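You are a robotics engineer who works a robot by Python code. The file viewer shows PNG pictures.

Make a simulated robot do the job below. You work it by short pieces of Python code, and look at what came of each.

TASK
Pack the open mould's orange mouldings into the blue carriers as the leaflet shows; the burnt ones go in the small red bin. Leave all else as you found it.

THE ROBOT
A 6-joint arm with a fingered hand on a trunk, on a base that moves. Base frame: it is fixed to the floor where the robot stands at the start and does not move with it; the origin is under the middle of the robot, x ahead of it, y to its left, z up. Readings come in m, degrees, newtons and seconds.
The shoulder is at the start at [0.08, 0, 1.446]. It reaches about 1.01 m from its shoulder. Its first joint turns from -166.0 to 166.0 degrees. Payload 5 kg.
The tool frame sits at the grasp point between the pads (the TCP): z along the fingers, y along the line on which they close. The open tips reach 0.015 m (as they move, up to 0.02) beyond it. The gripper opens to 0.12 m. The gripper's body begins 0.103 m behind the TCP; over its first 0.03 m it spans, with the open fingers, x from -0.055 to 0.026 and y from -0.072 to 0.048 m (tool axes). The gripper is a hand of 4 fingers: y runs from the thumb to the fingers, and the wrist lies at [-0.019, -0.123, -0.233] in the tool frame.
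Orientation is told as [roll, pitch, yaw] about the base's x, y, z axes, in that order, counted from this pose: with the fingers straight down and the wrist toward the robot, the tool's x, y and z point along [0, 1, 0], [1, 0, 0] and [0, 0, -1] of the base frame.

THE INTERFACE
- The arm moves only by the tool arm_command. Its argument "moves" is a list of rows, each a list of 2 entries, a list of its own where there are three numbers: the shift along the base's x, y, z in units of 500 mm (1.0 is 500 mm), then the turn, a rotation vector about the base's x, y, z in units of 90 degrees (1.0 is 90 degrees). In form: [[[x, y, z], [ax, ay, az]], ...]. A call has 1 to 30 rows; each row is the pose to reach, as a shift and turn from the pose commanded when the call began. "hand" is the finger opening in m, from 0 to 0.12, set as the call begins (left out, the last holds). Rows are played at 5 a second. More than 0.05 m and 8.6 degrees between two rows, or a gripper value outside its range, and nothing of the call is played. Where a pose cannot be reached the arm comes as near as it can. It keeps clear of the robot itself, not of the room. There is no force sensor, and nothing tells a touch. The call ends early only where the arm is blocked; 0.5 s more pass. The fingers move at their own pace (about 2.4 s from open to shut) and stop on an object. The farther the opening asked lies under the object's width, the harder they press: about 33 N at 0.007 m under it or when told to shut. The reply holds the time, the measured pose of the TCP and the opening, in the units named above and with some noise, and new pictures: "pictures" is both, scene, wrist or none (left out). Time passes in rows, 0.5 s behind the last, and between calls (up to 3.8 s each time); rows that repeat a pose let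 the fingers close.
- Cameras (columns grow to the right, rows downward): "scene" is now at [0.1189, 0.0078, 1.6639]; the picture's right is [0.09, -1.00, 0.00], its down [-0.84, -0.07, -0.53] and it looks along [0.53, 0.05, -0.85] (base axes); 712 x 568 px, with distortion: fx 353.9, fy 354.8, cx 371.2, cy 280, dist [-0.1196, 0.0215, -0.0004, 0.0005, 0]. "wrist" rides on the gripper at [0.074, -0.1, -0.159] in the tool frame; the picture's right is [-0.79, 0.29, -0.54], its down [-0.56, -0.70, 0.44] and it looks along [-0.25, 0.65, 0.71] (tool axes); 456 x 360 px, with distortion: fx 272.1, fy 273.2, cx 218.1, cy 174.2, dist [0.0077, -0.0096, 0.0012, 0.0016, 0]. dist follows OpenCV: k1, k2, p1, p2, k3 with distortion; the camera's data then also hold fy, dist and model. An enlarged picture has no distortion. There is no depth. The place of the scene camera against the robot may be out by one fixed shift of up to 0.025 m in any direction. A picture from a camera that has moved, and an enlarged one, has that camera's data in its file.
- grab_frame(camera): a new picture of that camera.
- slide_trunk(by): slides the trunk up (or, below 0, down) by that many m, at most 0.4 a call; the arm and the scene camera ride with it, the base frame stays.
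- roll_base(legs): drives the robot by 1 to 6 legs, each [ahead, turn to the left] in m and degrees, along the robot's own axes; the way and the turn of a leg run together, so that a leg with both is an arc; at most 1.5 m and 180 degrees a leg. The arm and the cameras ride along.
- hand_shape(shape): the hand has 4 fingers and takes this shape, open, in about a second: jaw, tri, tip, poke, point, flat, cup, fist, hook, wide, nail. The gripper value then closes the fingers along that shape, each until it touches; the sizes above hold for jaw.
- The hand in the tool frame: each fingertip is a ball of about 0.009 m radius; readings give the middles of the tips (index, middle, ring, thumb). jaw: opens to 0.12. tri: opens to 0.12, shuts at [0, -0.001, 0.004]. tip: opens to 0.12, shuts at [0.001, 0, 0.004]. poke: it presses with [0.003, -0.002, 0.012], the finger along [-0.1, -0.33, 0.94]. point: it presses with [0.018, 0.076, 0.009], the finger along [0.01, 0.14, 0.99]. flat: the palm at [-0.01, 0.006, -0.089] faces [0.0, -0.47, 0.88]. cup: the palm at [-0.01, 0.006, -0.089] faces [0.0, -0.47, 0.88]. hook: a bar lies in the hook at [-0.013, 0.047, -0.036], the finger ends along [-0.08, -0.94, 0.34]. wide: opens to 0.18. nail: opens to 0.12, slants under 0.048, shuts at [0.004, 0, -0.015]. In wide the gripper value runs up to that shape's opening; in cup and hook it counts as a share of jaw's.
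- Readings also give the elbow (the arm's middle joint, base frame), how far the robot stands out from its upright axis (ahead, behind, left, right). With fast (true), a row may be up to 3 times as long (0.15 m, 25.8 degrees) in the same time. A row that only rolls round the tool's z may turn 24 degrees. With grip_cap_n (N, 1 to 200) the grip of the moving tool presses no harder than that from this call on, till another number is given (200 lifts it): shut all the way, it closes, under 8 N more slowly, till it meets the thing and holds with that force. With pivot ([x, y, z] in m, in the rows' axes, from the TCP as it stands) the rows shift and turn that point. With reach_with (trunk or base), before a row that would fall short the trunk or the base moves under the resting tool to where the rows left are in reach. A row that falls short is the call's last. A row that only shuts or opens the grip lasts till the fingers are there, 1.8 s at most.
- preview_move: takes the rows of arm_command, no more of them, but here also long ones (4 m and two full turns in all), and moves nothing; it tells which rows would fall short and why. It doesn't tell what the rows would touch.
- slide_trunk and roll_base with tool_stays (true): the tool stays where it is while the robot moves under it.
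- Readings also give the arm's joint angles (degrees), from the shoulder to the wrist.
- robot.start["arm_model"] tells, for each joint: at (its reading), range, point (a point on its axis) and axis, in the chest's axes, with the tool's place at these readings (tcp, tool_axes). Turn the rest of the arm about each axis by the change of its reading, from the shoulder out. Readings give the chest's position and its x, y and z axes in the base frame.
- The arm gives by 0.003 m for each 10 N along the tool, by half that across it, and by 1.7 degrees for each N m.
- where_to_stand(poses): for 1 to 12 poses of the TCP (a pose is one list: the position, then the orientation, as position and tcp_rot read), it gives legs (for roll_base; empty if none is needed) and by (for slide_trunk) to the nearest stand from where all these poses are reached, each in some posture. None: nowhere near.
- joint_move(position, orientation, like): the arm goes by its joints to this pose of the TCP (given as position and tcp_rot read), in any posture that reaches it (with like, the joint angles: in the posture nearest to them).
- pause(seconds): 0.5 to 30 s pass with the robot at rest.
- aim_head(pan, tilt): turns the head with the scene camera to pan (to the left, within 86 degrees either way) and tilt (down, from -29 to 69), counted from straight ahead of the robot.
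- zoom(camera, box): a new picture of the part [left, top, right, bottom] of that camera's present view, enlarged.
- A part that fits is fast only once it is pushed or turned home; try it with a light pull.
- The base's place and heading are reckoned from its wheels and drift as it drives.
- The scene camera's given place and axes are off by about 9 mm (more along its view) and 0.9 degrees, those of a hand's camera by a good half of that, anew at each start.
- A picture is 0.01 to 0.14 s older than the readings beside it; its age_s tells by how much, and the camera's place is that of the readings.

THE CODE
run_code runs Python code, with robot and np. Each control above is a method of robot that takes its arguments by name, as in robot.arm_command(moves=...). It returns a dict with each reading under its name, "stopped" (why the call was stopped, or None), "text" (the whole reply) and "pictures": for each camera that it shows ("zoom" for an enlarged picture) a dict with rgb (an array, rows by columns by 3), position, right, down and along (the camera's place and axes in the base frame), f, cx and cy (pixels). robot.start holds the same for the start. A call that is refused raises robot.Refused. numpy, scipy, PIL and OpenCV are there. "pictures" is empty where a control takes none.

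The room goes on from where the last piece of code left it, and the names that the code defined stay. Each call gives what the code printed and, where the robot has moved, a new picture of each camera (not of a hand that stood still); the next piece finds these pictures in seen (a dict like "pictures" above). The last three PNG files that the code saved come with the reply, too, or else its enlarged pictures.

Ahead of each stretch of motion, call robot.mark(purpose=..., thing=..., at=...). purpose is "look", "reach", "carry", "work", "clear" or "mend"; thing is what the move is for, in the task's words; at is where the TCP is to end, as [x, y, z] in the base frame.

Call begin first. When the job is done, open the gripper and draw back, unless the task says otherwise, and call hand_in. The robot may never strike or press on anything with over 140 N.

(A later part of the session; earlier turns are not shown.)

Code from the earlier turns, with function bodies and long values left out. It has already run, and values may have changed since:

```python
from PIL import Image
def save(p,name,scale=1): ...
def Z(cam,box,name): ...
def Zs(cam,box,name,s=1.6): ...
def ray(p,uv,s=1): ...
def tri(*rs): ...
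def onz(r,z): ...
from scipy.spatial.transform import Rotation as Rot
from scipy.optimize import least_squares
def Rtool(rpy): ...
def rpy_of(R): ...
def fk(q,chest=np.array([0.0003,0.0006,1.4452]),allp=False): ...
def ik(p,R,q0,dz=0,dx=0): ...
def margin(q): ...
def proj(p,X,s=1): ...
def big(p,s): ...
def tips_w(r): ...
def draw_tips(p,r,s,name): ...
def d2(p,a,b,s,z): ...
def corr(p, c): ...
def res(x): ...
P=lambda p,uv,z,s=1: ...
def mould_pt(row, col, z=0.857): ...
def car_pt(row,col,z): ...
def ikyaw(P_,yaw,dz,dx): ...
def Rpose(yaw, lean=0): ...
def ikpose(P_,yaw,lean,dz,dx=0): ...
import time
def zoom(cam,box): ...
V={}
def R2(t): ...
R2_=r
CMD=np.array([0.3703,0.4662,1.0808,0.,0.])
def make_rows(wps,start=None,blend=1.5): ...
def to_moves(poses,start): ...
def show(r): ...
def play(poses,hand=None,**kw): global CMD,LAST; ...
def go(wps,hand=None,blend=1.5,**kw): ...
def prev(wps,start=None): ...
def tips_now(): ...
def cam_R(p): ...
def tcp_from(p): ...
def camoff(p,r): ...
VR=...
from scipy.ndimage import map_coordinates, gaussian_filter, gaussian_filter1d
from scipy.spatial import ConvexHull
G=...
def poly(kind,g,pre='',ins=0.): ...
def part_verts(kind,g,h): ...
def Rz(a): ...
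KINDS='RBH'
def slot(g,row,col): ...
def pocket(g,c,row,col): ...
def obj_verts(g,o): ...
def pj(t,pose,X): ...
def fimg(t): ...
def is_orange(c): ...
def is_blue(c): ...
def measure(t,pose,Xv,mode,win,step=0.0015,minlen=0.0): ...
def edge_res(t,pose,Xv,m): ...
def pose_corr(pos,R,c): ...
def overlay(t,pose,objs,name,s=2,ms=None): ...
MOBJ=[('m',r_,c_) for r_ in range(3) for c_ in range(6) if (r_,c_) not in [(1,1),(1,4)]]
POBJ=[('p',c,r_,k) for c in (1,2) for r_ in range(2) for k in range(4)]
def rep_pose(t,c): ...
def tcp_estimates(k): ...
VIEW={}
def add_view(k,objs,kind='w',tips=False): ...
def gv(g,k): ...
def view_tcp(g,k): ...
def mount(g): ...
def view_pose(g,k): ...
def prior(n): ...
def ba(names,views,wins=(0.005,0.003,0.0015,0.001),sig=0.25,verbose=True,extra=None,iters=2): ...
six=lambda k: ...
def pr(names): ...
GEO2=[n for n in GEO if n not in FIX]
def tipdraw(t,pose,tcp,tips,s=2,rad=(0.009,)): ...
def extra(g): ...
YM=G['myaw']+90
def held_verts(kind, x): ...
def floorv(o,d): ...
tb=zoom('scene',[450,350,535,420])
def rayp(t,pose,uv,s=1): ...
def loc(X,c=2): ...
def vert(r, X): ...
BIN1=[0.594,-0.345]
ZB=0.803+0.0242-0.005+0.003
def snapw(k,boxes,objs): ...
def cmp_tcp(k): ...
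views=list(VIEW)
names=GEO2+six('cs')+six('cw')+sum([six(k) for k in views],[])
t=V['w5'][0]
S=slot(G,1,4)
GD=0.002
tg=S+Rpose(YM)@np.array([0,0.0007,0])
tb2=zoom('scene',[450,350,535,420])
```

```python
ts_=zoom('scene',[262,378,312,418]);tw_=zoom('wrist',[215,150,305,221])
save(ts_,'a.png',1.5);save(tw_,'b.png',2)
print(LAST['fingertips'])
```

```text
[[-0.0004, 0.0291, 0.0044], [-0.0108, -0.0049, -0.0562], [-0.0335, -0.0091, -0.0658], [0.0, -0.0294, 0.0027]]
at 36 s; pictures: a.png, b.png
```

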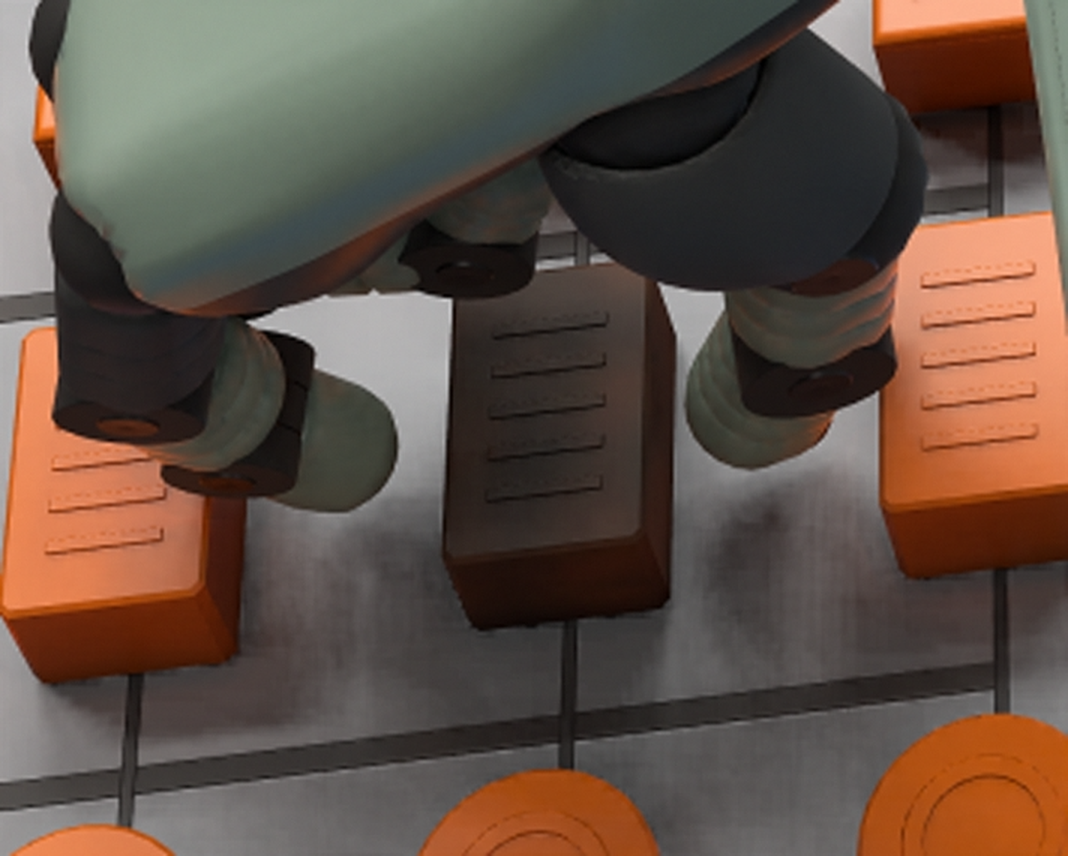

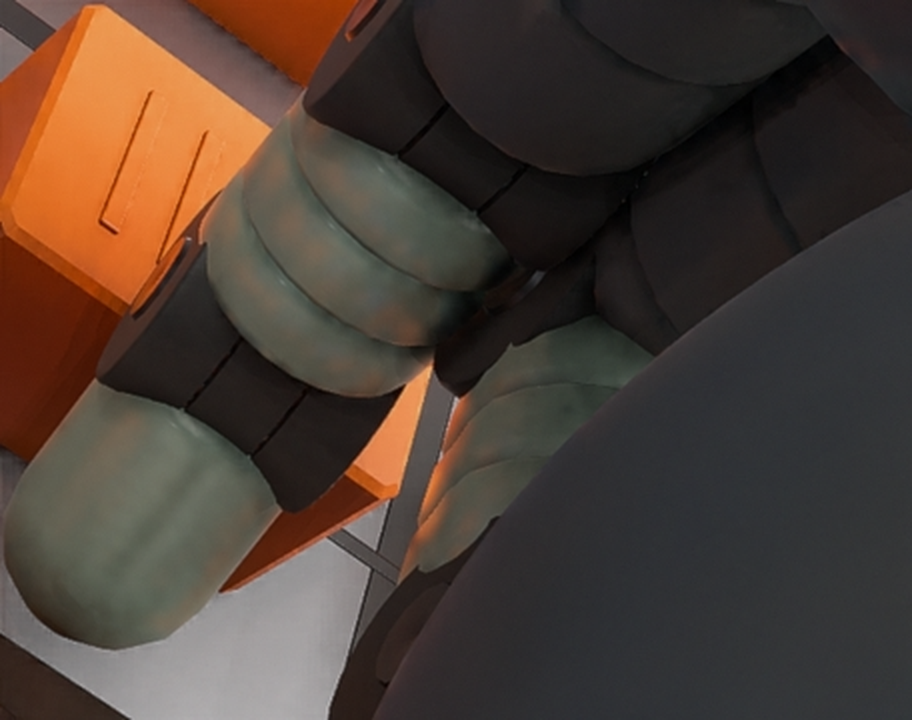

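```python
tc7=view_tcp(G,'w7');WP=view_pose(G,'w7');SP=view_pose(G,'s1')
tl=lambda X:((X-tc7[0])@tc7[1]*1000).round(1)
for n,a,b in [('index DIP',(227,487),(163,278)),('index PIP',(128,427),(365,10)),('middle DIP',(467,272),(418,635))]:
    X,e=tri(rayp(ts_,SP,a,1.5),rayp(tw_,WP,b,2));print(n,tl(X),e[0])
X,e=tri(rayp(ts_,SP,(820,386),1.5),rayp(V['w7'][2],WP,(368,640),2));print('thumb DIP',tl(X),e[0])
X,e=tri(rayp(ts_,SP,(843,274),1.5),rayp(V['w7'][2],WP,(575,615),2));print('thumb PIP',tl(X),e[0])
o,d=rayp(tw_,WP,(510,290),2);o_=(o-tc7[0])@tc7[1];d_=d@tc7[1]
for xx in (-0.002,-0.005): print('middle PIP',(o_+d_*(xx-o_[0])/d_[0])*1000)
for uv in [(838,130),(1185,78),(1335,392),(938,456)]: print(onz(rayp(tb2,SP,(uv[0]-712,uv[1])),0.862))
```

```text
index DIP [ 10.8  39.6 -12. ] 0.00044027192202964073
index PIP [ 14.   47.1 -38.7] 0.00023752087074120995
middle DIP [ -2.8   3.1 -38.4] 0.00018595533788212903
thumb DIP [ 12.4 -42.7 -23.6] 9.374041233986786e-05
thumb PIP [ 17.5 -51.4 -65.8] 0.0003217954345790054
middle PIP [ -2.      31.4082 -39.9482]
middle PIP [ -5.      36.5852 -35.202 ]
[ 0.6414 -0.2451  0.862 ]
[ 0.6726 -0.3836  0.862 ]
[ 0.5475 -0.4102  0.862 ]
[ 0.5153 -0.2643  0.862 ]
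at 36 s; pictures: none, as the robot has not moved
```

```python
def fit_held(kind,obs,tcp,x0,mode='orange',wins=(0.003,0.0015,0.001),pri=(0.003,0.06)):
    x=np.array(x0,float)
    W=lambda x: tcp[0]+held_verts(kind,x)@tcp[1].T
    for win in wins:
        ms=[measure(t,ps_,W(x),mode,win,step=0.001) for t,ps_ in obs]
        def f(x):
            e=np.concatenate([edge_res(t,ps_,W(x),m) for (t,ps_),m in zip(obs,ms) if m])
            return np.r_[e,(x[:3]-x0[:3])/pri[0]*0.3,(x[3:]-x0[3:])/pri[1]*0.3]
        s=least_squares(f,x,loss='cauchy',f_scale=max(0.15,win*150),x_scale=[1e-3]*3+[.03]*3);x=s.x
    print('held mm',(x[:3]*1000).round(2),'deg',np.degrees(x[3:]).round(1),'n',[len(m['E']) if m else 0 for m in ms],'med',np.median(np.abs(s.fun[:-6])).round(3))
    return x,W(x),ms
r=play([CMD],hand=0.0,grip_cap_n=15)
B2=[0.587,-0.296];ZB=0.8275
robot.mark(purpose='carry',thing='burnt moulding',at=[B2[0],B2[1],ZB])
go([[CMD[0],CMD[1],CMD[2]+0.02,YM,0,0.011],[CMD[0],CMD[1],0.92,YM,0,0.025],[B2[0],B2[1],0.92,12.5,0],[B2[0],B2[1],0.85,12.5,0,0.03],[B2[0],B2[1],ZB,12.5,0,0.012]])
snapw('w8',[[150,170,290,280],[0,0,200,158],[130,0,330,158]],POBJ)
x,Wv,ms=fit_held('B',[(V['w8'][0],view_pose(G,'w8'))],view_tcp(G,'w8'),np.array([0.001,-0.001,-0.002,0,0,0]),'dark')
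overlay(V['w8'][0],view_pose(G,'w8'),[Wv],'a.png',1.5,ms)
save(zoom('scene',[450,350,535,420]),'b.png')
```

```text
t 37.5 pos [0.5118, 0.2543, 0.8671] rot [0.1, 0.1, 100.6] err mm [-1.   0.8 -0.5] w 0.0258 tips [0.0006, 0.0189, 0.0054] [-0.0001, -0.0251, 0.0032] q [-16.2, 17.3, 0.0, 68.1, 37.0, -83.1, -88.2] chest [0.0006, 0.0005, 1.5431] 
t 42.4 pos [0.5853, -0.2952, 0.8275] rot [0.2, -0.1, 12.7] err mm [-1.7  0.8  0. ] w 0.0242 tips [0.0015, 0.0176, 0.0034] [0.0004, -0.0233, 0.0032] q [41.3, 24.2, 0.0, 50.5, 35.8, -56.6, -69.3] chest [0.0008, 0.0001, 1.5431] 
held mm [-0.08 -1.31 -1.58] deg [ 0.5 -0.  -1.1] n [78] med 0.023
at 42 s; pictures: scene, wrist, a.png, b.png
```

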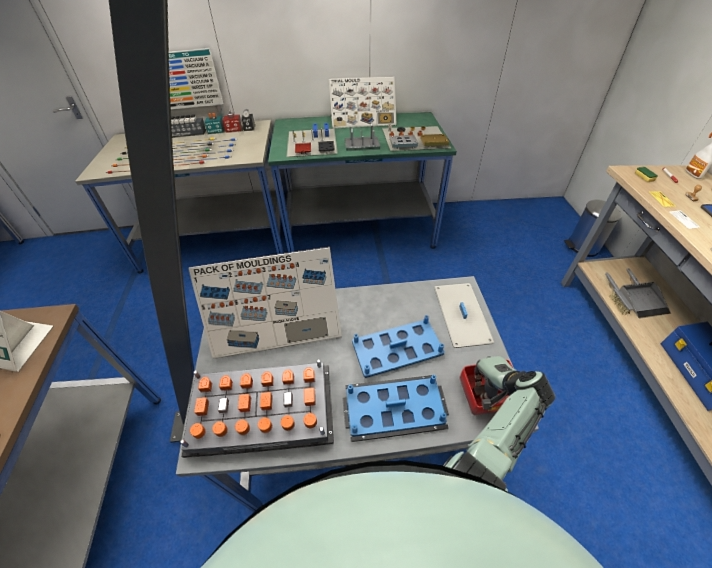

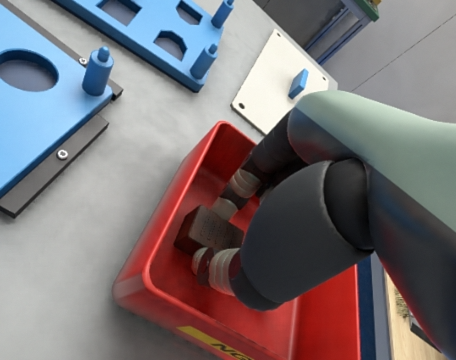

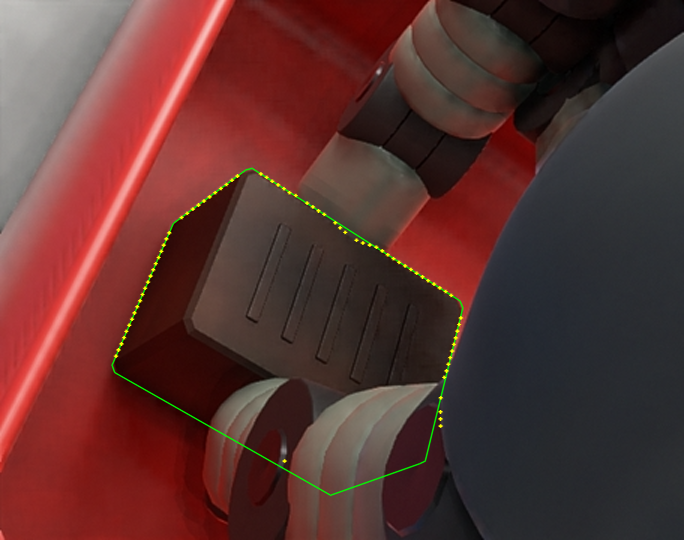

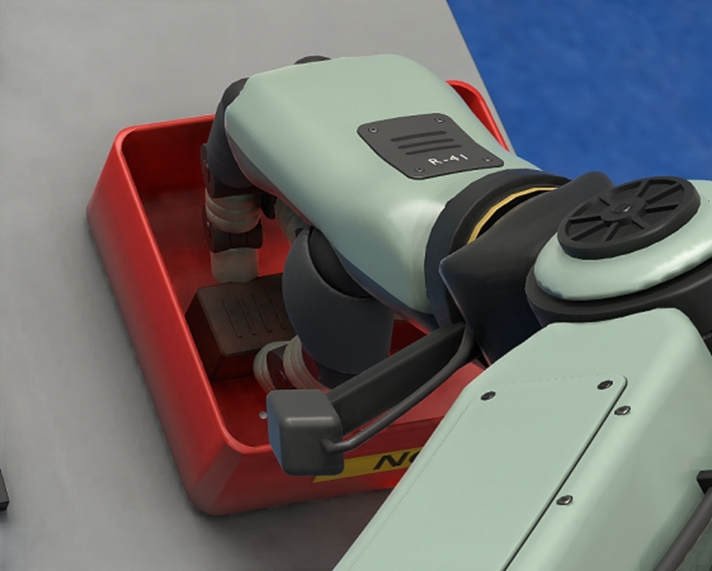

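```python
CMD[1]+=0.0004   # the fits show the hand 0.4 mm left of my book-keeping
MOBJ_ALL=list(MOBJ);LEFT=list(MOBJ);PLACED={}
NAME={'R':'round orange moulding','B':'box-shaped orange moulding','H':'house-shaped orange moulding'}
ZC=0.912
def L(v): return [float(a) for a in v]
def release(hand,up,thing):
    robot.mark(purpose='clear',thing=thing,at=L([CMD[0],CMD[1],CMD[2]+up]))
    rows=make_rows([[CMD[0],CMD[1],CMD[2]+0.012,CMD[3],CMD[4],0.012],[CMD[0],CMD[1],CMD[2]+up,CMD[3],CMD[4],0.03]],blend=1.0)
    return play(np.r_[[CMD],rows],hand=hand)
def reach(row,col,yaw,hand,off=(0,0.0005),zc=None):
    zc=zc or ZC
    S=slot(G,row,col);tg=S+Rpose(yaw)@np.array([off[0],off[1],0]);tg[2]-=GD
    robot.mark(purpose='reach',thing=NAME[KINDS[row]],at=L(tg))
    wps=[]
    if CMD[2]<0.895: wps.append([CMD[0],CMD[1],zc-0.005,CMD[3],CMD[4]])
    wps+=[[tg[0],tg[1],0.908,yaw,0],[tg[0],tg[1],0.884,yaw,0,0.022],[*tg,yaw,0,0.011]]
    return go(wps,hand=hand)
release(0.034,0.065,'burnt moulding')
prev([[*slot(G,2,2)[:2],0.908,YM,0],[*(slot(G,2,2)-[0,0,GD]),YM,0]])
reach(2,2,YM,0.035,off=(0.001,0))
save(zoom('scene',[450,350,535,420]),'a.png')
save(zoom('scene',[215,350,285,406]),'b.png',1.3)
save(zoom('wrist',[140,170,290,288]),'c.png',2)
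```

```text
t 44.7 pos [0.5876, -0.2942, 0.8923] rot [0.2, -0.1, 12.7] err mm [ 0.6  1.4 -0.2] w 0.0352 tips [0.0003, 0.0268, 0.005] [0.0, -0.0271, 0.0026] q [41.1, 20.9, 0.0, 66.9, 31.9, -67.4, -60.8] chest [-0.0005, -0.0002, 1.5445] 
18 every row is in reach
fingertips at the last pose, as now bent (base frame): [[0.552, 0.408, 0.862], [0.569, 0.381, 0.923], [0.591, 0.381, 0.932], [0.562, 0.357, 0.864]]
t 49.1 pos [0.5572, 0.3835, 0.8662] rot [0.1, 0.0, 100.7] err mm [ 0.6  0.4 -0.9] w 0.0362 tips [0.0001, 0.0266, 0.0052] [-0.0003, -0.028, 0.0026] q [-27.1, 35.9, 0.0, 37.0, 39.0, -66.6, -87.5] chest [-0.0006, 0.0001, 1.5445]
at 49 s; pictures: scene, wrist, a.png, b.png, c.png
```

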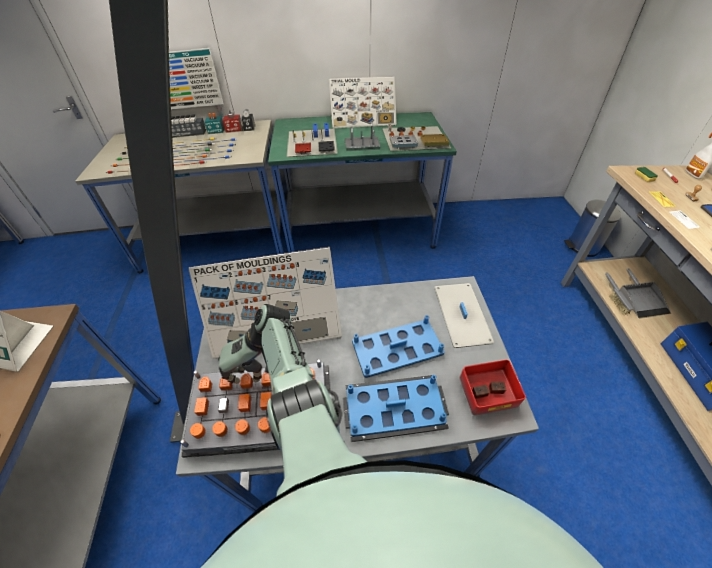

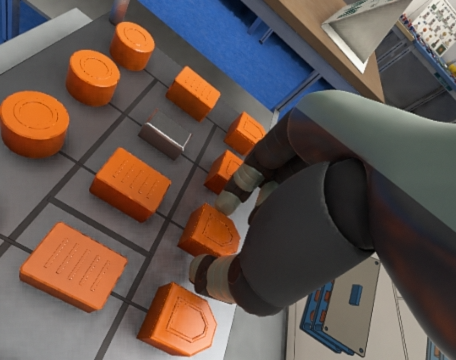

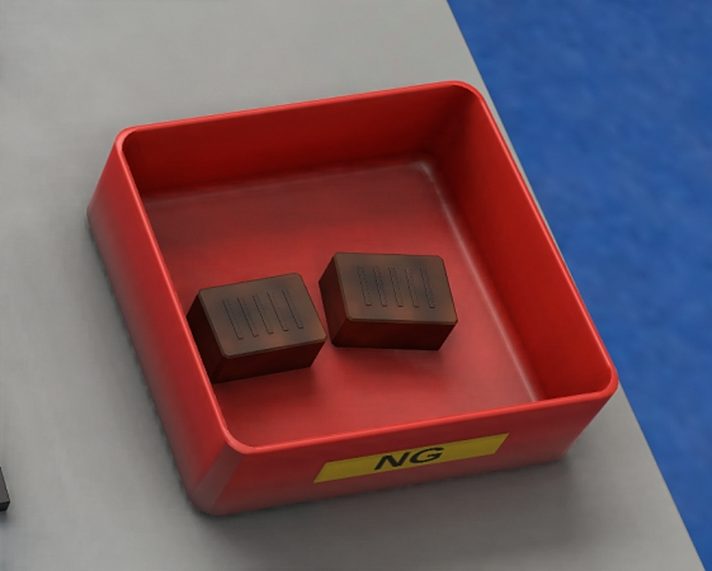

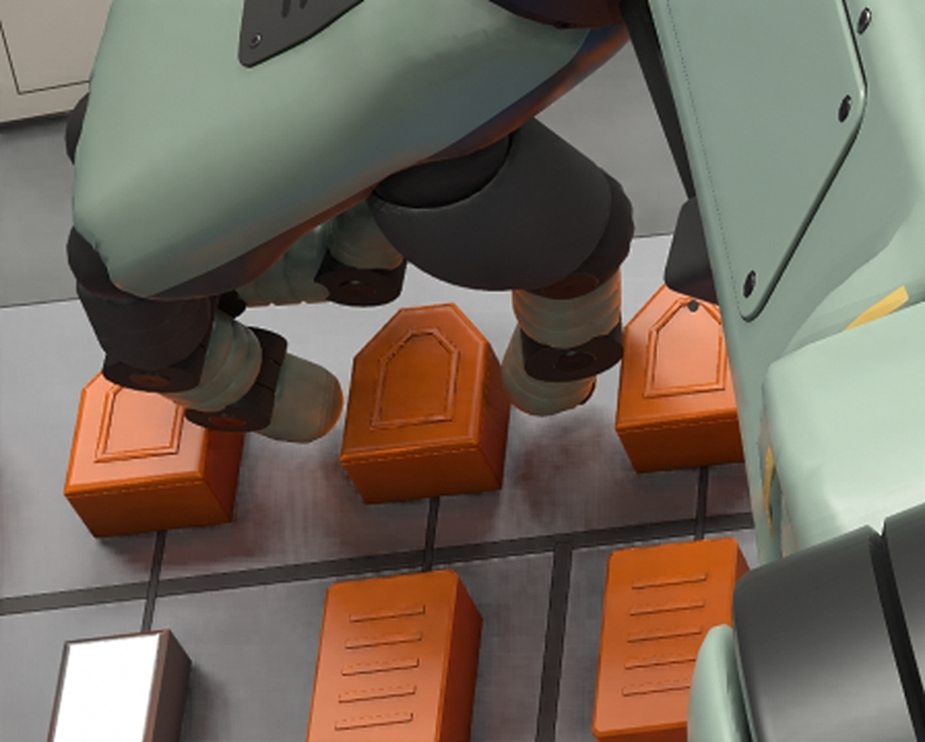

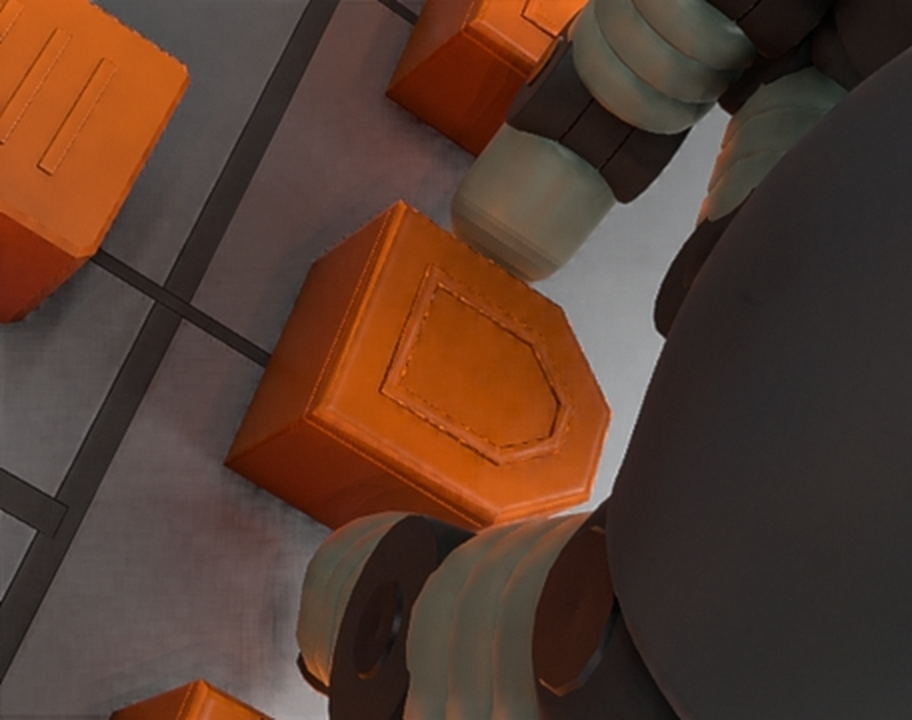

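```python
HP=0.0242;DEPTH=0.009
X0=np.array([0.0003,-0.0012,-0.0017,0,0,0])
def grip_carry(src,dst,yaw,hover=0.005,zc=None,x0=None,cap=15):
    global HELD
    zc=zc or ZC
    k,c,pyaw=pocket(G,*dst)
    S=slot(G,*src);d=(S-CMD[:3])@Rpose(CMD[3]);x=X0.copy();x[0]+=d[0]
    x[5]=np.radians(CMD[3]-90-G['myaw']) if k!='R' else 0   # part's turn in the hand
    HELD=dict(k=k,x=x,dst=dst,src=src)
    tg=c+[0,0,HP+hover]-Rpose(yaw)@x[:3]
    robot.mark(purpose='reach',thing=NAME[k],at=L(CMD[:3]))
    play([CMD],hand=0.0,grip_cap_n=cap)
    assert LAST['width']>0.018
    robot.mark(purpose='carry',thing=NAME[k],at=L(tg-[0,0,hover+DEPTH-0.0015]))
    zc2=max(tg[2]+0.052,0.0)
    go([[CMD[0],CMD[1],CMD[2]+0.02,CMD[3],0,0.012],[CMD[0],CMD[1],max(zc,zc2)+0.003,CMD[3],0,0.028],[tg[0],tg[1],max(zc-0.008,zc2),yaw,0],[tg[0],tg[1],tg[2]+0.02,yaw,0,0.025],[*tg,yaw,0,0.012]])
    LEFT.remove(('m',)+tuple(src))
NV=[10]
def scene_box(X,w=70):
    p=seen['scene'] if 'scene' in seen else None
    uv=proj(corr(SCENE_FULL,gv(G,'cs')+gv(G,'s1')),X)[0];return [uv[0]-w/2,uv[1]-w*.4,uv[0]+w/2,uv[1]+w*.4]
SCENE_FULL=R2_['pictures']['scene']
def placed_objs(): return [('q',)+d for d in PLACED]
def look(save_=True):
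    global KV
    KV='w%d'%NV[0];NV[0]+=1;dst=HELD['dst'];k,c,pyaw=pocket(G,*dst)
    free=[o for o in POBJ if o[1:] not in PLACED and (o[1]==2 or 'c2z' not in G)]
    snapw(KV,[[140,175,290,293],[0,100,215,270],[0,200,200,360],[60,0,290,180]],free+LEFT)
    ba(six(KV),[KV],wins=(0.002,0.001),verbose=False)
    n=sum(len(m['E']) for _,_,m in ba.M[KV]);tcp=view_tcp(G,KV)
    print('view n',n,'tcp-cmd',((tcp[0]-CMD[:3])*1000).round(1),'sd',np.round([ba.sd[a]*1000 for a in six(KV)[:3]],2))
    ts=zoom('scene',scene_box(CMD[:3],64));obs=[(V[KV][0],view_pose(G,KV)),(ts,view_pose(G,'s1'))]
    x,Wv,ms=fit_held(k,obs,tcp,HELD['x'])
    Rp=tcp[1]@Rot.from_rotvec(x[3:6]).as_matrix()@np.diag([-1,1,-1.]);top=tcp[0]+tcp[1]@x[:3];bot=top-HP*Rp[:,2]
    dy=0 if k=='R' else (pyaw-np.degrees(np.arctan2(Rp[1,0],Rp[0,0]))+90)%180-90
    mid=bot+0.003*Rp[:,2]
    HELD.update(xm=x,top=top,bot=bot,d=np.r_[c[:2]-mid[:2],c[2]-bot[2]],dy=dy,tcp=tcp,tilt=np.degrees(np.arccos(Rp[2,2])))
    print('to pocket mm',(HELD['d']*1000).round(2),'yaw',round(dy,2),'tilt',round(HELD['tilt'],1))
    pv=[obj_verts(G,o) for o in free]
    a=overlay(obs[0][0],obs[0][1],[Wv]+pv,None,1.586,[ms[0]] if ms[0] else None);b=overlay(ts,obs[1][1],[Wv]+pv,None,1,[ms[1]] if ms[1] else None)
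    h=min(a.shape[0],b.shape[0]);Image.fromarray(np.hstack([a[:h],b[:h]])).save('a.png')
grip_carry((2,2),(1,0,2),G['c1yaw']+90)
look()
```

```text
t 50.4 pos [0.5573, 0.3836, 0.8663] rot [0.0, 0.0, 100.7] err mm [ 0.7  0.5 -0.8] w 0.0269 tips [0.0018, 0.0206, 0.0052] [0.0004, -0.0216, 0.0034] q [-27.1, 35.9, 0.0, 37.1, 39.0, -66.6, -87.5] chest [-0.0007, 0.0003, 1.5445] 
t 54.6 pos [0.5012, -0.0811, 0.8411] rot [0.1, 0.0, 100.7] err mm [-1.3 -1.5 -0.2] w 0.0248 tips [0.0009, 0.0216, 0.0047] [0.0004, -0.0216, 0.0034] q [23.1, 20.1, 0.0, 59.3, 30.6, -100.5, -123.7] chest [-0.0007, 0.0001, 1.5445] 
view n 299 tcp-cmd [-0.7 -0.7  0.2] sd [0.15 0.21 0.31]
held mm [-0.05  0.27 -2.83] deg [ 2.   0.1 -1.4] n [82, 74] med 0.126
to pocket mm [ 1.52  0.1  -6.37] yaw -1.38 tilt 2.0
at 55 s; pictures: scene, wrist, a.png
```

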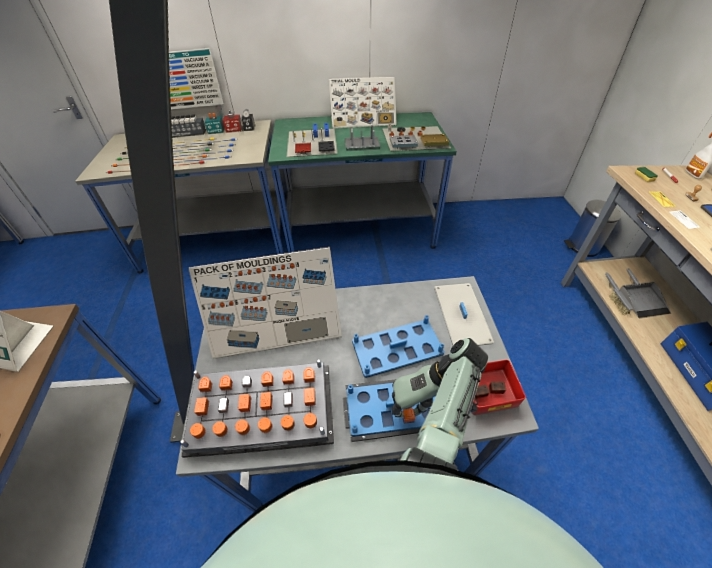

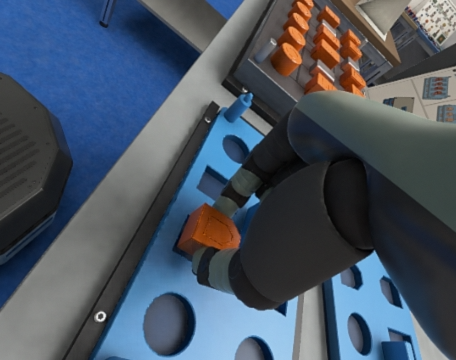

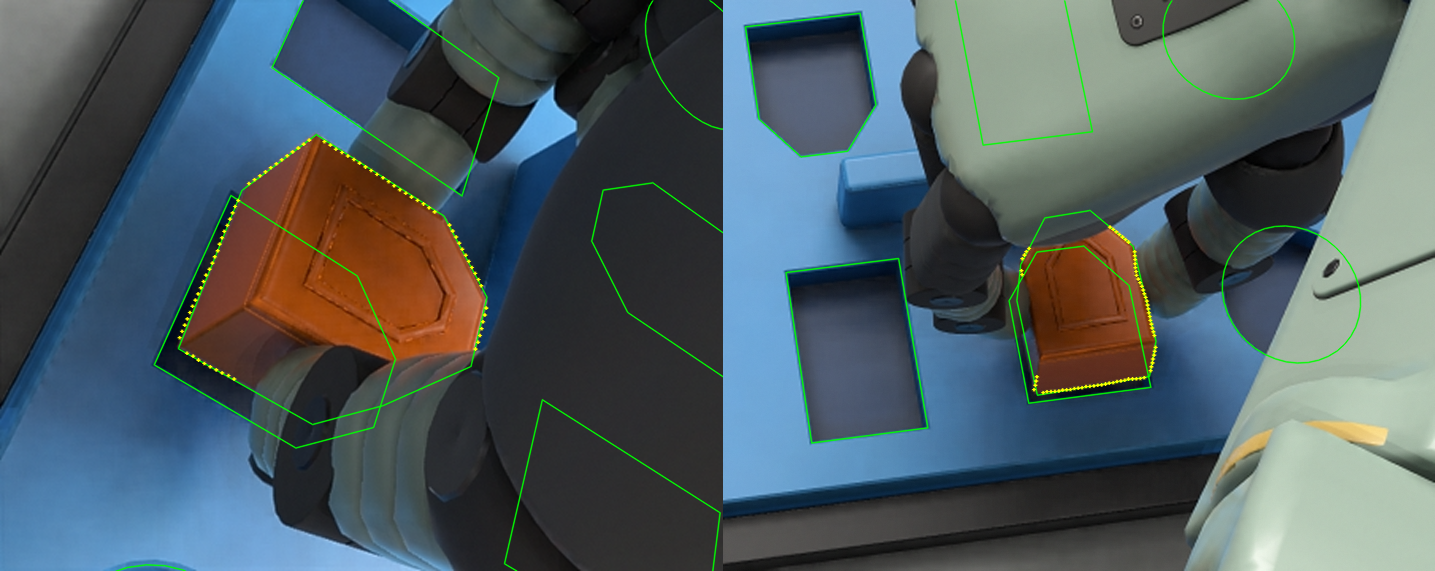

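```python
def insert():
    d=HELD['d'];k,c,pyaw=pocket(G,*HELD['dst'])
    assert np.hypot(*d[:2])<0.005 and abs(HELD['dy'])<6 and HELD['tilt']<6 and -0.009<d[2]<-0.002
    tipz=max(LAST['fingertips'][0][2],LAST['fingertips'][3][2])
    dz=max(d[2]-DEPTH+0.001,c[2]+0.0095+tipz-HELD['tcp'][0][2])
    # turn about the part's own axis
    e=HELD['tcp'][0]-HELD['top'];e=Rz(HELD['dy'])@e-e
    p=CMD[:3]+[d[0]+e[0],d[1]+e[1],0];yaw=CMD[3]+HELD['dy']
    print('down',round(dz*1000,1),'bottom ends',round((dz-d[2])*1000,1),'mm from the rim')
    z1=CMD[2]+d[2]+0.003
    rows=[[p[0],p[1],min(z1+0.001,CMD[2]),yaw,0]]+[[p[0],p[1],z,yaw,0] for z in np.linspace(z1-0.001,CMD[2]+dz,4)]
    play(rows)
def seat_fit(dst,obs,mode='orange'):
    k,c,pyaw=pocket(G,*dst)
    def W(x): return c+[0,0,HP-DEPTH]+x[:3]+part_verts(k,G,HP-DEPTH)@(Rot.from_rotvec(x[3:]).as_matrix()@Rz(pyaw)).T
    x=np.zeros(6)
    for win in (0.003,0.0015,0.001):
        ms=[measure(t,ps_,W(x),mode,win,step=0.001) for t,ps_ in obs]
        def f(x):
            e=[np.zeros(0)]
            for (t,ps_),m in zip(obs,ms):
                if m:
                    n=len(poly(k,G));use=(m['I']<2*n)|(m['J']<2*n)   # not the line where it enters the pocket
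                    e.append(edge_res(t,ps_,W(x),m)[use])
            return np.r_[np.concatenate(e),x[:3]/0.003*0.3,x[3:]/0.04*0.3]
        x=least_squares(f,x,loss='cauchy',f_scale=max(0.15,win*150),x_scale=[1e-3]*3+[.03]*3).x
    print('seated',dst,k,'mm',(x[:3]*1000).round(1),'deg',np.degrees(x[3:]).round(1),[len(m['E']) if m else 0 for m in ms])
    return x,W(x),ms
def check():
    global KV
    KV='w%d'%NV[0];NV[0]+=1;dst=HELD['dst'];PLACED[dst]=HELD['k'];k,c,pyaw=pocket(G,*dst)
    free=[o for o in POBJ if o[1:] not in PLACED and (o[1]==2 or 'c2z' not in G)]
    snapw(KV,[[115,185,265,303],[0,100,215,270],[0,200,200,360],[60,0,290,180]],free+LEFT)
    ba(six(KV),[KV],wins=(0.002,0.001),verbose=False)
    ts=zoom('scene',scene_box(c,64));obs=[(V[KV][0],view_pose(G,KV)),(ts,view_pose(G,'s1'))]
    x,Wv,ms=seat_fit(dst,obs)
    a=overlay(obs[0][0],obs[0][1],[Wv],None,1.586);b=overlay(ts,obs[1][1],[Wv],None,1)
    h=min(a.shape[0],b.shape[0]);Image.fromarray(np.hstack([a[:h],b[:h]])).save('b.png')
    return x
insert()
save(zoom('wrist',[140,175,290,293]),'a.png',1.6)
release(0.034,0.045,NAME['H'])
x=check()
```

```text
down -13.5 bottom ends -7.2 mm from the rim
t 55.7 pos [0.5038, -0.0802, 0.8294] rot [0.1, -0.2, 99.3] err mm [-0.2 -0.7  1.6] w 0.0248 tips [0.0009, 0.0216, 0.0047] [0.0004, -0.0216, 0.0034] q [23.2, 21.0, 0.0, 55.8, 30.8, -97.8, -123.9] chest [-0.0009, 0.0, 1.5446] 
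t 57.8 pos [0.5013, -0.0785, 0.8737] rot [0.0, -0.1, 99.3] err mm [-2.7  1.   0.9] w 0.0357 tips [0.0009, 0.0262, 0.0051] [0.0001, -0.0265, 0.0027] q [23.0, 18.3, 0.0, 67.7, 31.8, -105.4, -119.0] chest [-0.0006, 0.0, 1.5445] 
seated (1, 0, 2) H mm [ 1.  -0.1 -0.3] deg [-1.6  1.4 -0.1] [35, 64]
at 58 s; pictures: scene, wrist, a.png, b.png
```

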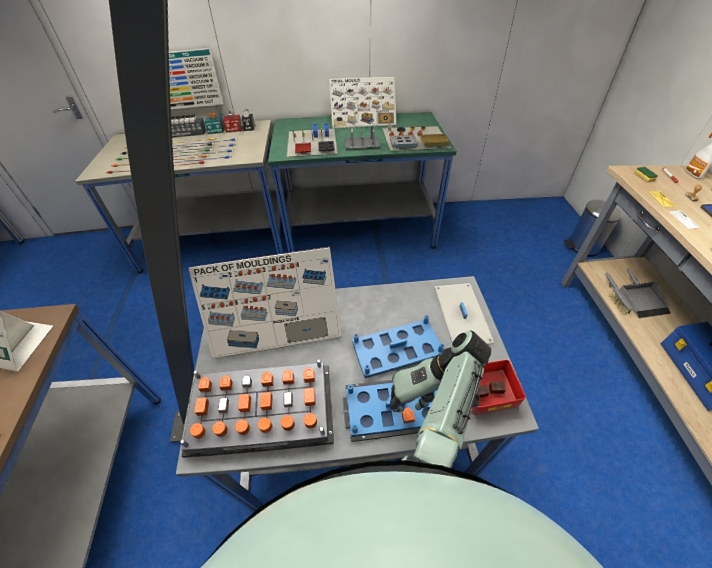

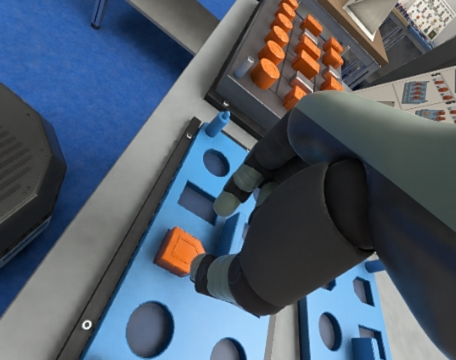

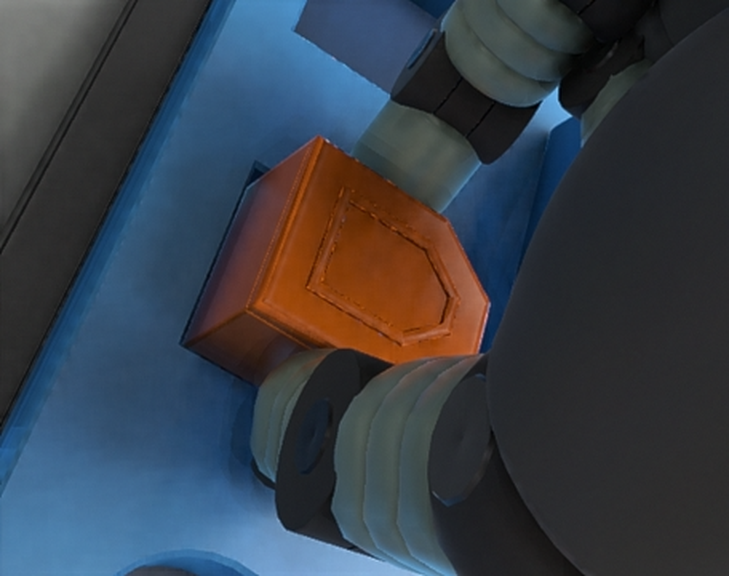

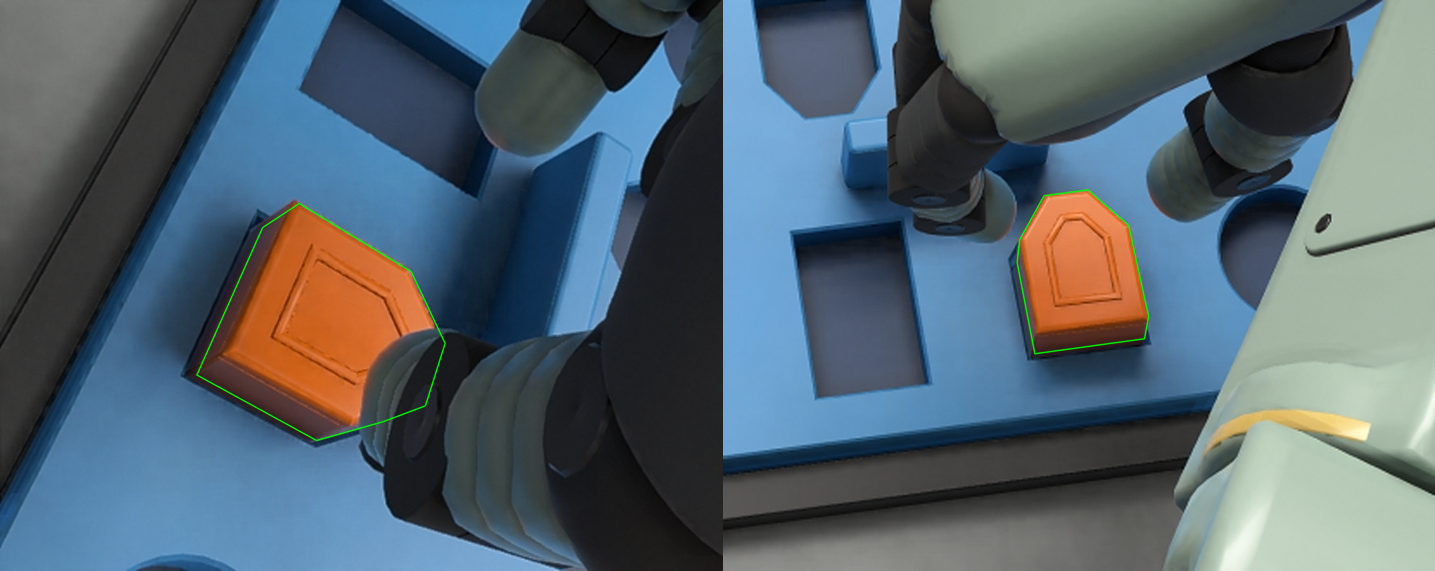

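```python
views=list(VIEW);names=GEO2+six('cs')+six('cw')+sum([six(k) for k in views],[])
t0=time.time();ba(names,views,wins=(0.002,0.001),extra=extra);pr(GEO2);pr(six('cw'));print(time.time()-t0)
for k in views[6:]: cmp_tcp(k)
reach(1,5,YM,0.034)
grip_carry((1,5),(1,0,1),G['c1yaw']+90)
look()
```

```text
0.002 {'w0': (864, 0.177), 'w1': (1100, 0.199), 'w2': (646, 0.077), 'w3': (410, 0.057), 's0': (2562, 0.106), 's1': (3042, 0.103), 'w4': (355, 0.081), 'w5': (996, 0.147), 'w6': (23, 0.072), 'w7': (261, 0.061), 'w8': (297, 0.206), 'w10': (298, 0.157), 'w11': (417, 0.126)}
0.001 {'w0': (864, 0.176), 'w1': (1099, 0.19), 'w2': (646, 0.083), 'w3': (417, 0.056), 's0': (2573, 0.105), 's1': (3044, 0.101), 'w4': (363, 0.074), 'w5': (987, 0.137), 'w6': (25, 0.024), 'w7': (264, 0.055), 'w8': (305, 0.257), 'w10': (301, 0.151), 'w11': (422, 0.128)}
mx=401.78(0.29) my=476.11(0.23) myaw=10.57(0.04) mz=845.39(0.67) hR=23.95(0.19) hB=24.23(0.19) hH=23.74(0.18) rR=16.80(0.04) LB=41.58(0.12) WB=27.45(0.09) LH=35.58(0.14) WH=29.42(0.10) SH=24.66(0.22) NH=12.01(0.41) c1x=532.89(0.32) c1y=-45.70(0.24) c1yaw=10.60(0.05) cz=813.76(0.69) c2x=731.90(0.36) c2y=-51.51(0.30) c2yaw=21.17(0.05) prR=18.12(0.05) pLB=44.27(0.15) pWB=30.06(0.10) pLH=38.47(0.14) pWH=32.07(0.10) pSH=26.67(0.33) pNH=12.75(0.55)
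cw_0=2.07(0.38) cw_1=-1.38(0.38) cw_2=3.32(0.55) cw_3=-3.67(0.77) cw_4=-0.85(0.81) cw_5=-0.68(0.70)
7.97643256187439
w4 {'cmd': ([0.2, -0.2, -0.1], [-0.06, 0.06, 0.01]), 'read': ([-0.9, -0.3, 1.0], [-0.04, -0.04, -0.04]), 'fk': ([0.6, 0.1, -0.7], [-0.02, -0.06, 0.01]), 'cam': ([-0.8, 0.6, 0.2], [0.1, 0.1, -0.03])}
w5 {'cmd': ([0.9, -0.1, -0.2], [-0.22, 0.04, -0.13]), 'read': ([0.1, -0.9, -1.2], [0.06, 0.02, 0.07]), 'fk': ([0.4, -0.3, -0.7], [-0.06, -0.02, -0.04]), 'cam': ([0.7, -0.3, 0.5], [0.05, -0.14, 0.06])}
w6 {'cmd': ([-0.6, -0.2, -0.4], [0.0, 0.14, -0.04]), 'read': ([-0.8, -0.5, 0.9], [0.0, -0.06, 0.06]), 'fk': ([0.6, 0.3, -0.6], [-0.07, 0.04, -0.01]), 'cam': ([0.8, 0.4, 0.2], [0.07, -0.12, -0.02])}
w7 {'cmd': ([0.5, -0.7, 0.3], [0.09, -0.11, 0.03]), 'read': ([-0.4, -0.1, -0.4], [-0.02, -0.03, -0.02]), 'fk': ([0.8, -0.2, 0.1], [-0.07, 0.09, -0.05]), 'cam': ([-0.7, 0.6, -0.5], [-0.0, 0.06, 0.04])}
w8 {'cmd': ([0.8, -0.1, -0.0], [-0.19, 0.03, -0.15]), 'read': ([-0.9, 0.7, -0.0], [0.03, -0.03, 0.05]), 'fk': ([0.7, -0.8, 0.3], [-0.04, 0.03, 0.03]), 'cam': ([-0.5, 0.3, -0.4], [0.17, -0.02, 0.1])}
w10 {'cmd': ([1.2, 0.8, -0.2], [-0.04, -0.08, 0.01]), 'read': ([-0.1, -0.7, -0.4], [-0.06, 0.02, 0.05]), 'fk': ([-1.1, 0.2, 0.6], [-0.02, -0.02, -0.06]), 'cam': ([-1.7, 0.5, -0.4], [0.05, 0.07, 0.08])}
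w11 {'cmd': ([1.8, -1.5, -1.3], [-0.04, -0.03, 0.02]), 'read': ([-0.8, -0.5, -0.3], [0.06, -0.01, 0.05]), 'fk': ([-0.9, 0.2, 0.9], [-0.06, 0.0, 0.04]), 'cam': ([-0.5, 0.6, 1.4], [0.12, 0.05, -0.01])}
t 60.7 pos [0.5234, 0.1929, 0.867] rot [0.1, 0.1, 100.3] err mm [-0.1 -1.3 -0.6] w 0.0357 tips [0.0009, 0.0262, 0.0051] [0.0001, -0.0265, 0.0027] q [-9.0, 16.8, 0.0, 68.8, 36.9, -87.3, -93.7] chest [-0.0006, 0.0001, 1.5445] 
t 62.0 pos [0.5234, 0.193, 0.8668] rot [0.1, 0.1, 100.7] err mm [-0.1 -1.2 -0.8] w 0.0233 tips [0.0017, 0.0198, 0.0051] [0.0002, -0.0214, 0.0034] q [-9.0, 17.0, 0.0, 68.5, 36.9, -87.5, -94.2] chest [-0.0007, 0.0002, 1.5445] 
t 64.9 pos [0.4915, -0.0235, 0.8416] rot [0.1, 0.2, 100.9] err mm [-0.7 -0.9  0.3] w 0.022 tips [0.0017, 0.0198, 0.0051] [0.0002, -0.0214, 0.0034] q [17.0, 15.3, 0.0, 66.6, 32.5, -99.6, -117.4] chest [-0.0006, 0.0002, 1.5445] 
view n 201 tcp-cmd [-0.3 -0.   0.5] sd [0.16 0.22 0.32]
held mm [ 0.22  0.55 -2.94] deg [ 5.4 -0.9 -0.6] n [70, 89] med 0.098
to pocket mm [-0.11  0.23 -6.88] yaw -0.91 tilt 5.5
at 65 s; pictures: scene, wrist, a.png
```

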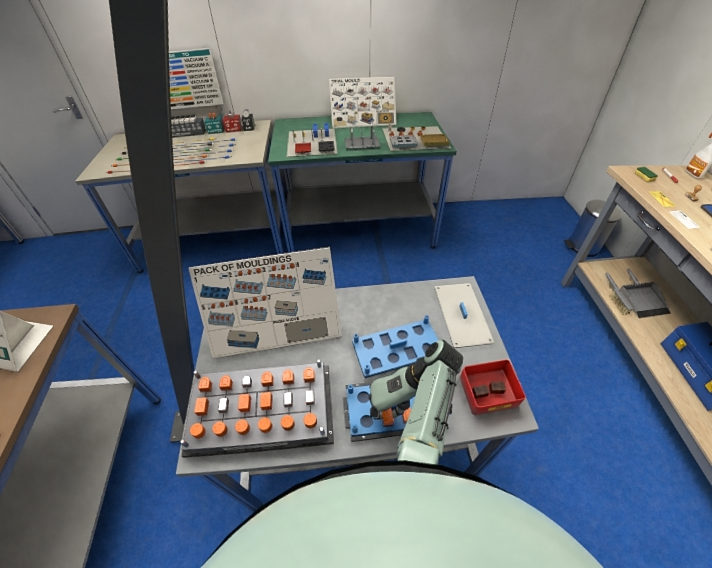

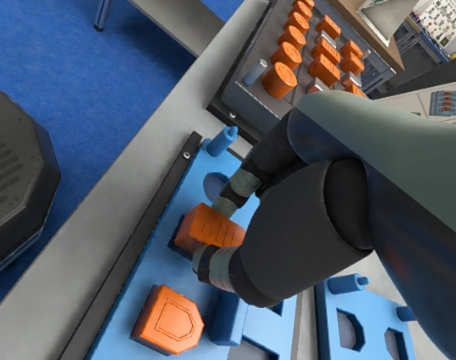

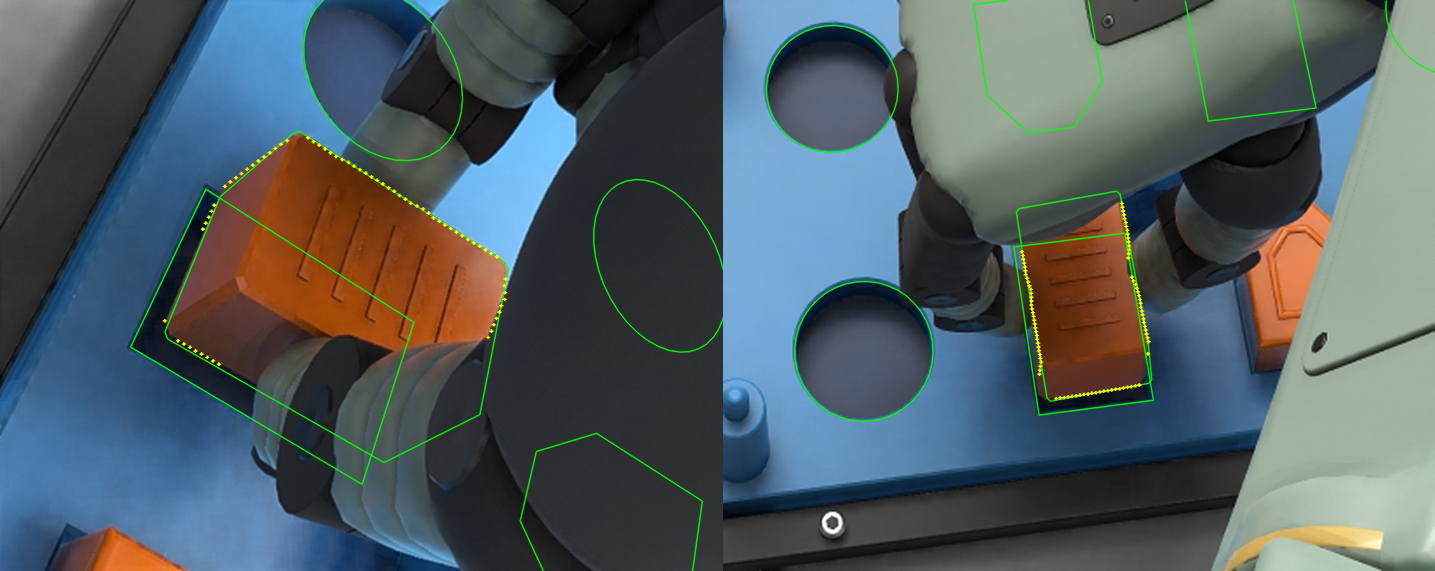

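```python
def is_orange(c): return (c[...,0]>c[...,1]*1.18+6)&(c[...,0]>40)
def measure(t,pose,Xv,mode,win,step=0.0015,minlen=0.0):
    uv,dep=pj(t,pose,Xv);H,W=t['rgb'].shape[:2]
    if dep.min()<0.03 or uv[:,0].max()<0 or uv[:,0].min()>W or uv[:,1].max()<0 or uv[:,1].min()>H: return None
    ppm=t['f']/dep.mean();hv=ConvexHull(uv).vertices;cen=uv[hv].mean(0)
    I=[];J=[];Pp=[];N=[]
    for i,j in zip(hv,np.roll(hv,-1)):
        d=uv[j]-uv[i];L_=np.linalg.norm(d)
        if L_<0.0012*ppm: continue
        n=np.array([d[1],-d[0]])/L_
        if n@(uv[i]-cen)<0:n=-n
        k=max(1,int(L_/(step*ppm))); ss=(np.arange(k)+.5)/k
        if k>4: ss=ss[1:-1]
        for s_ in ss: I.append(i);J.append(j);Pp.append(uv[i]+s_*d);N.append(n)
    if not I: return None
    I,J,Pp,N=map(np.array,(I,J,Pp,N))
    wpx=max(2.5,win*ppm);pad=max(3,0.0007*ppm);ss=np.arange(-wpx-pad,wpx+pad+.01,0.5)
    S=Pp[:,None]+ss[None,:,None]*N[:,None]
    ok=(S[...,0].min(1)>1)&(S[...,0].max(1)<W-2)&(S[...,1].min(1)>1)&(S[...,1].max(1)<H-2)
    F=fimg(t);C=np.stack([map_coordinates(F[...,c],[S[...,1],S[...,0]],order=1,mode='nearest') for c in range(3)],-1)
    if mode=='orange': f=-np.clip((C[...,0]-C[...,1])/(C[...,0]+C[...,1]+40),-0.3,0.3)*300
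    elif mode=='pocket': f=C[...,2]*0.6+C[...,1]*0.4
    elif mode=='blue': f=-(C[...,2]-C[...,0])/(C.sum(-1)+40)*400
    elif mode=='dark': f=C.mean(-1)
    elif mode=='light': f=-C.mean(-1)
    gr=gaussian_filter1d(f,1.5,axis=1,order=1)*2
    npad=int(pad*2);g2=gr.copy();g2[:,:npad]=-1;g2[:,-npad:]=-1
    k=g2.argmax(1);ar=np.arange(len(k));k=np.clip(k,npad,len(ss)-npad-1)
    a,b,c=gr[ar,k-1],gr[ar,k],gr[ar,k+1];den=a-2*b+c
    ok&=(den<-1e-6)&(b>=a)&(b>=c);off=ss[k]+0.25*(a-c)/np.where(den<-1e-6,den,-1)
    ci=C[ar,k-npad];co=C[ar,k+npad]
    if mode=='orange': ok&=is_orange(ci)&~is_orange(co)&(b>6)
    elif mode=='pocket': ok&=is_blue(co)&(b>3)&~is_orange(ci)&(co[:,2]>ci[:,2]+12)
    elif mode=='blue': ok&=is_blue(ci)&~is_blue(co)&(b>6)
    else: ok&=b>5
    if ok.sum()<3: return None
    return dict(I=I[ok],J=J[ok],E=(Pp+off[:,None]*N)[ok],N=N[ok],ppm=ppm,off=off[ok]/ppm)
look()
t=V[KV][0];F=fimg(t);print(F[185:200:3,110:140:3].round().astype(int)[2])
save(t,'b.png',2.4)
```

```text
view n 210 tcp-cmd [-0.3 -0.1  0.6] sd [0.16 0.21 0.32]
held mm [ 0.29  0.5  -3.11] deg [ 4.9 -0.6 -0.5] n [90, 92] med 0.131
to pocket mm [ 0.05  0.13 -7.07] yaw -0.77 tilt 4.9
[[ 88  59  62]
 [ 96  58  58]
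 [ 99  58  56]
 [100  58  53]
 [ 90  46  36]
 [ 83  41  27]
 [ 87  44  26]
 [ 87  45  25]
 [ 92  46  26]
 [ 93  48  27]]
at 65 s; pictures: a.png, b.png
```

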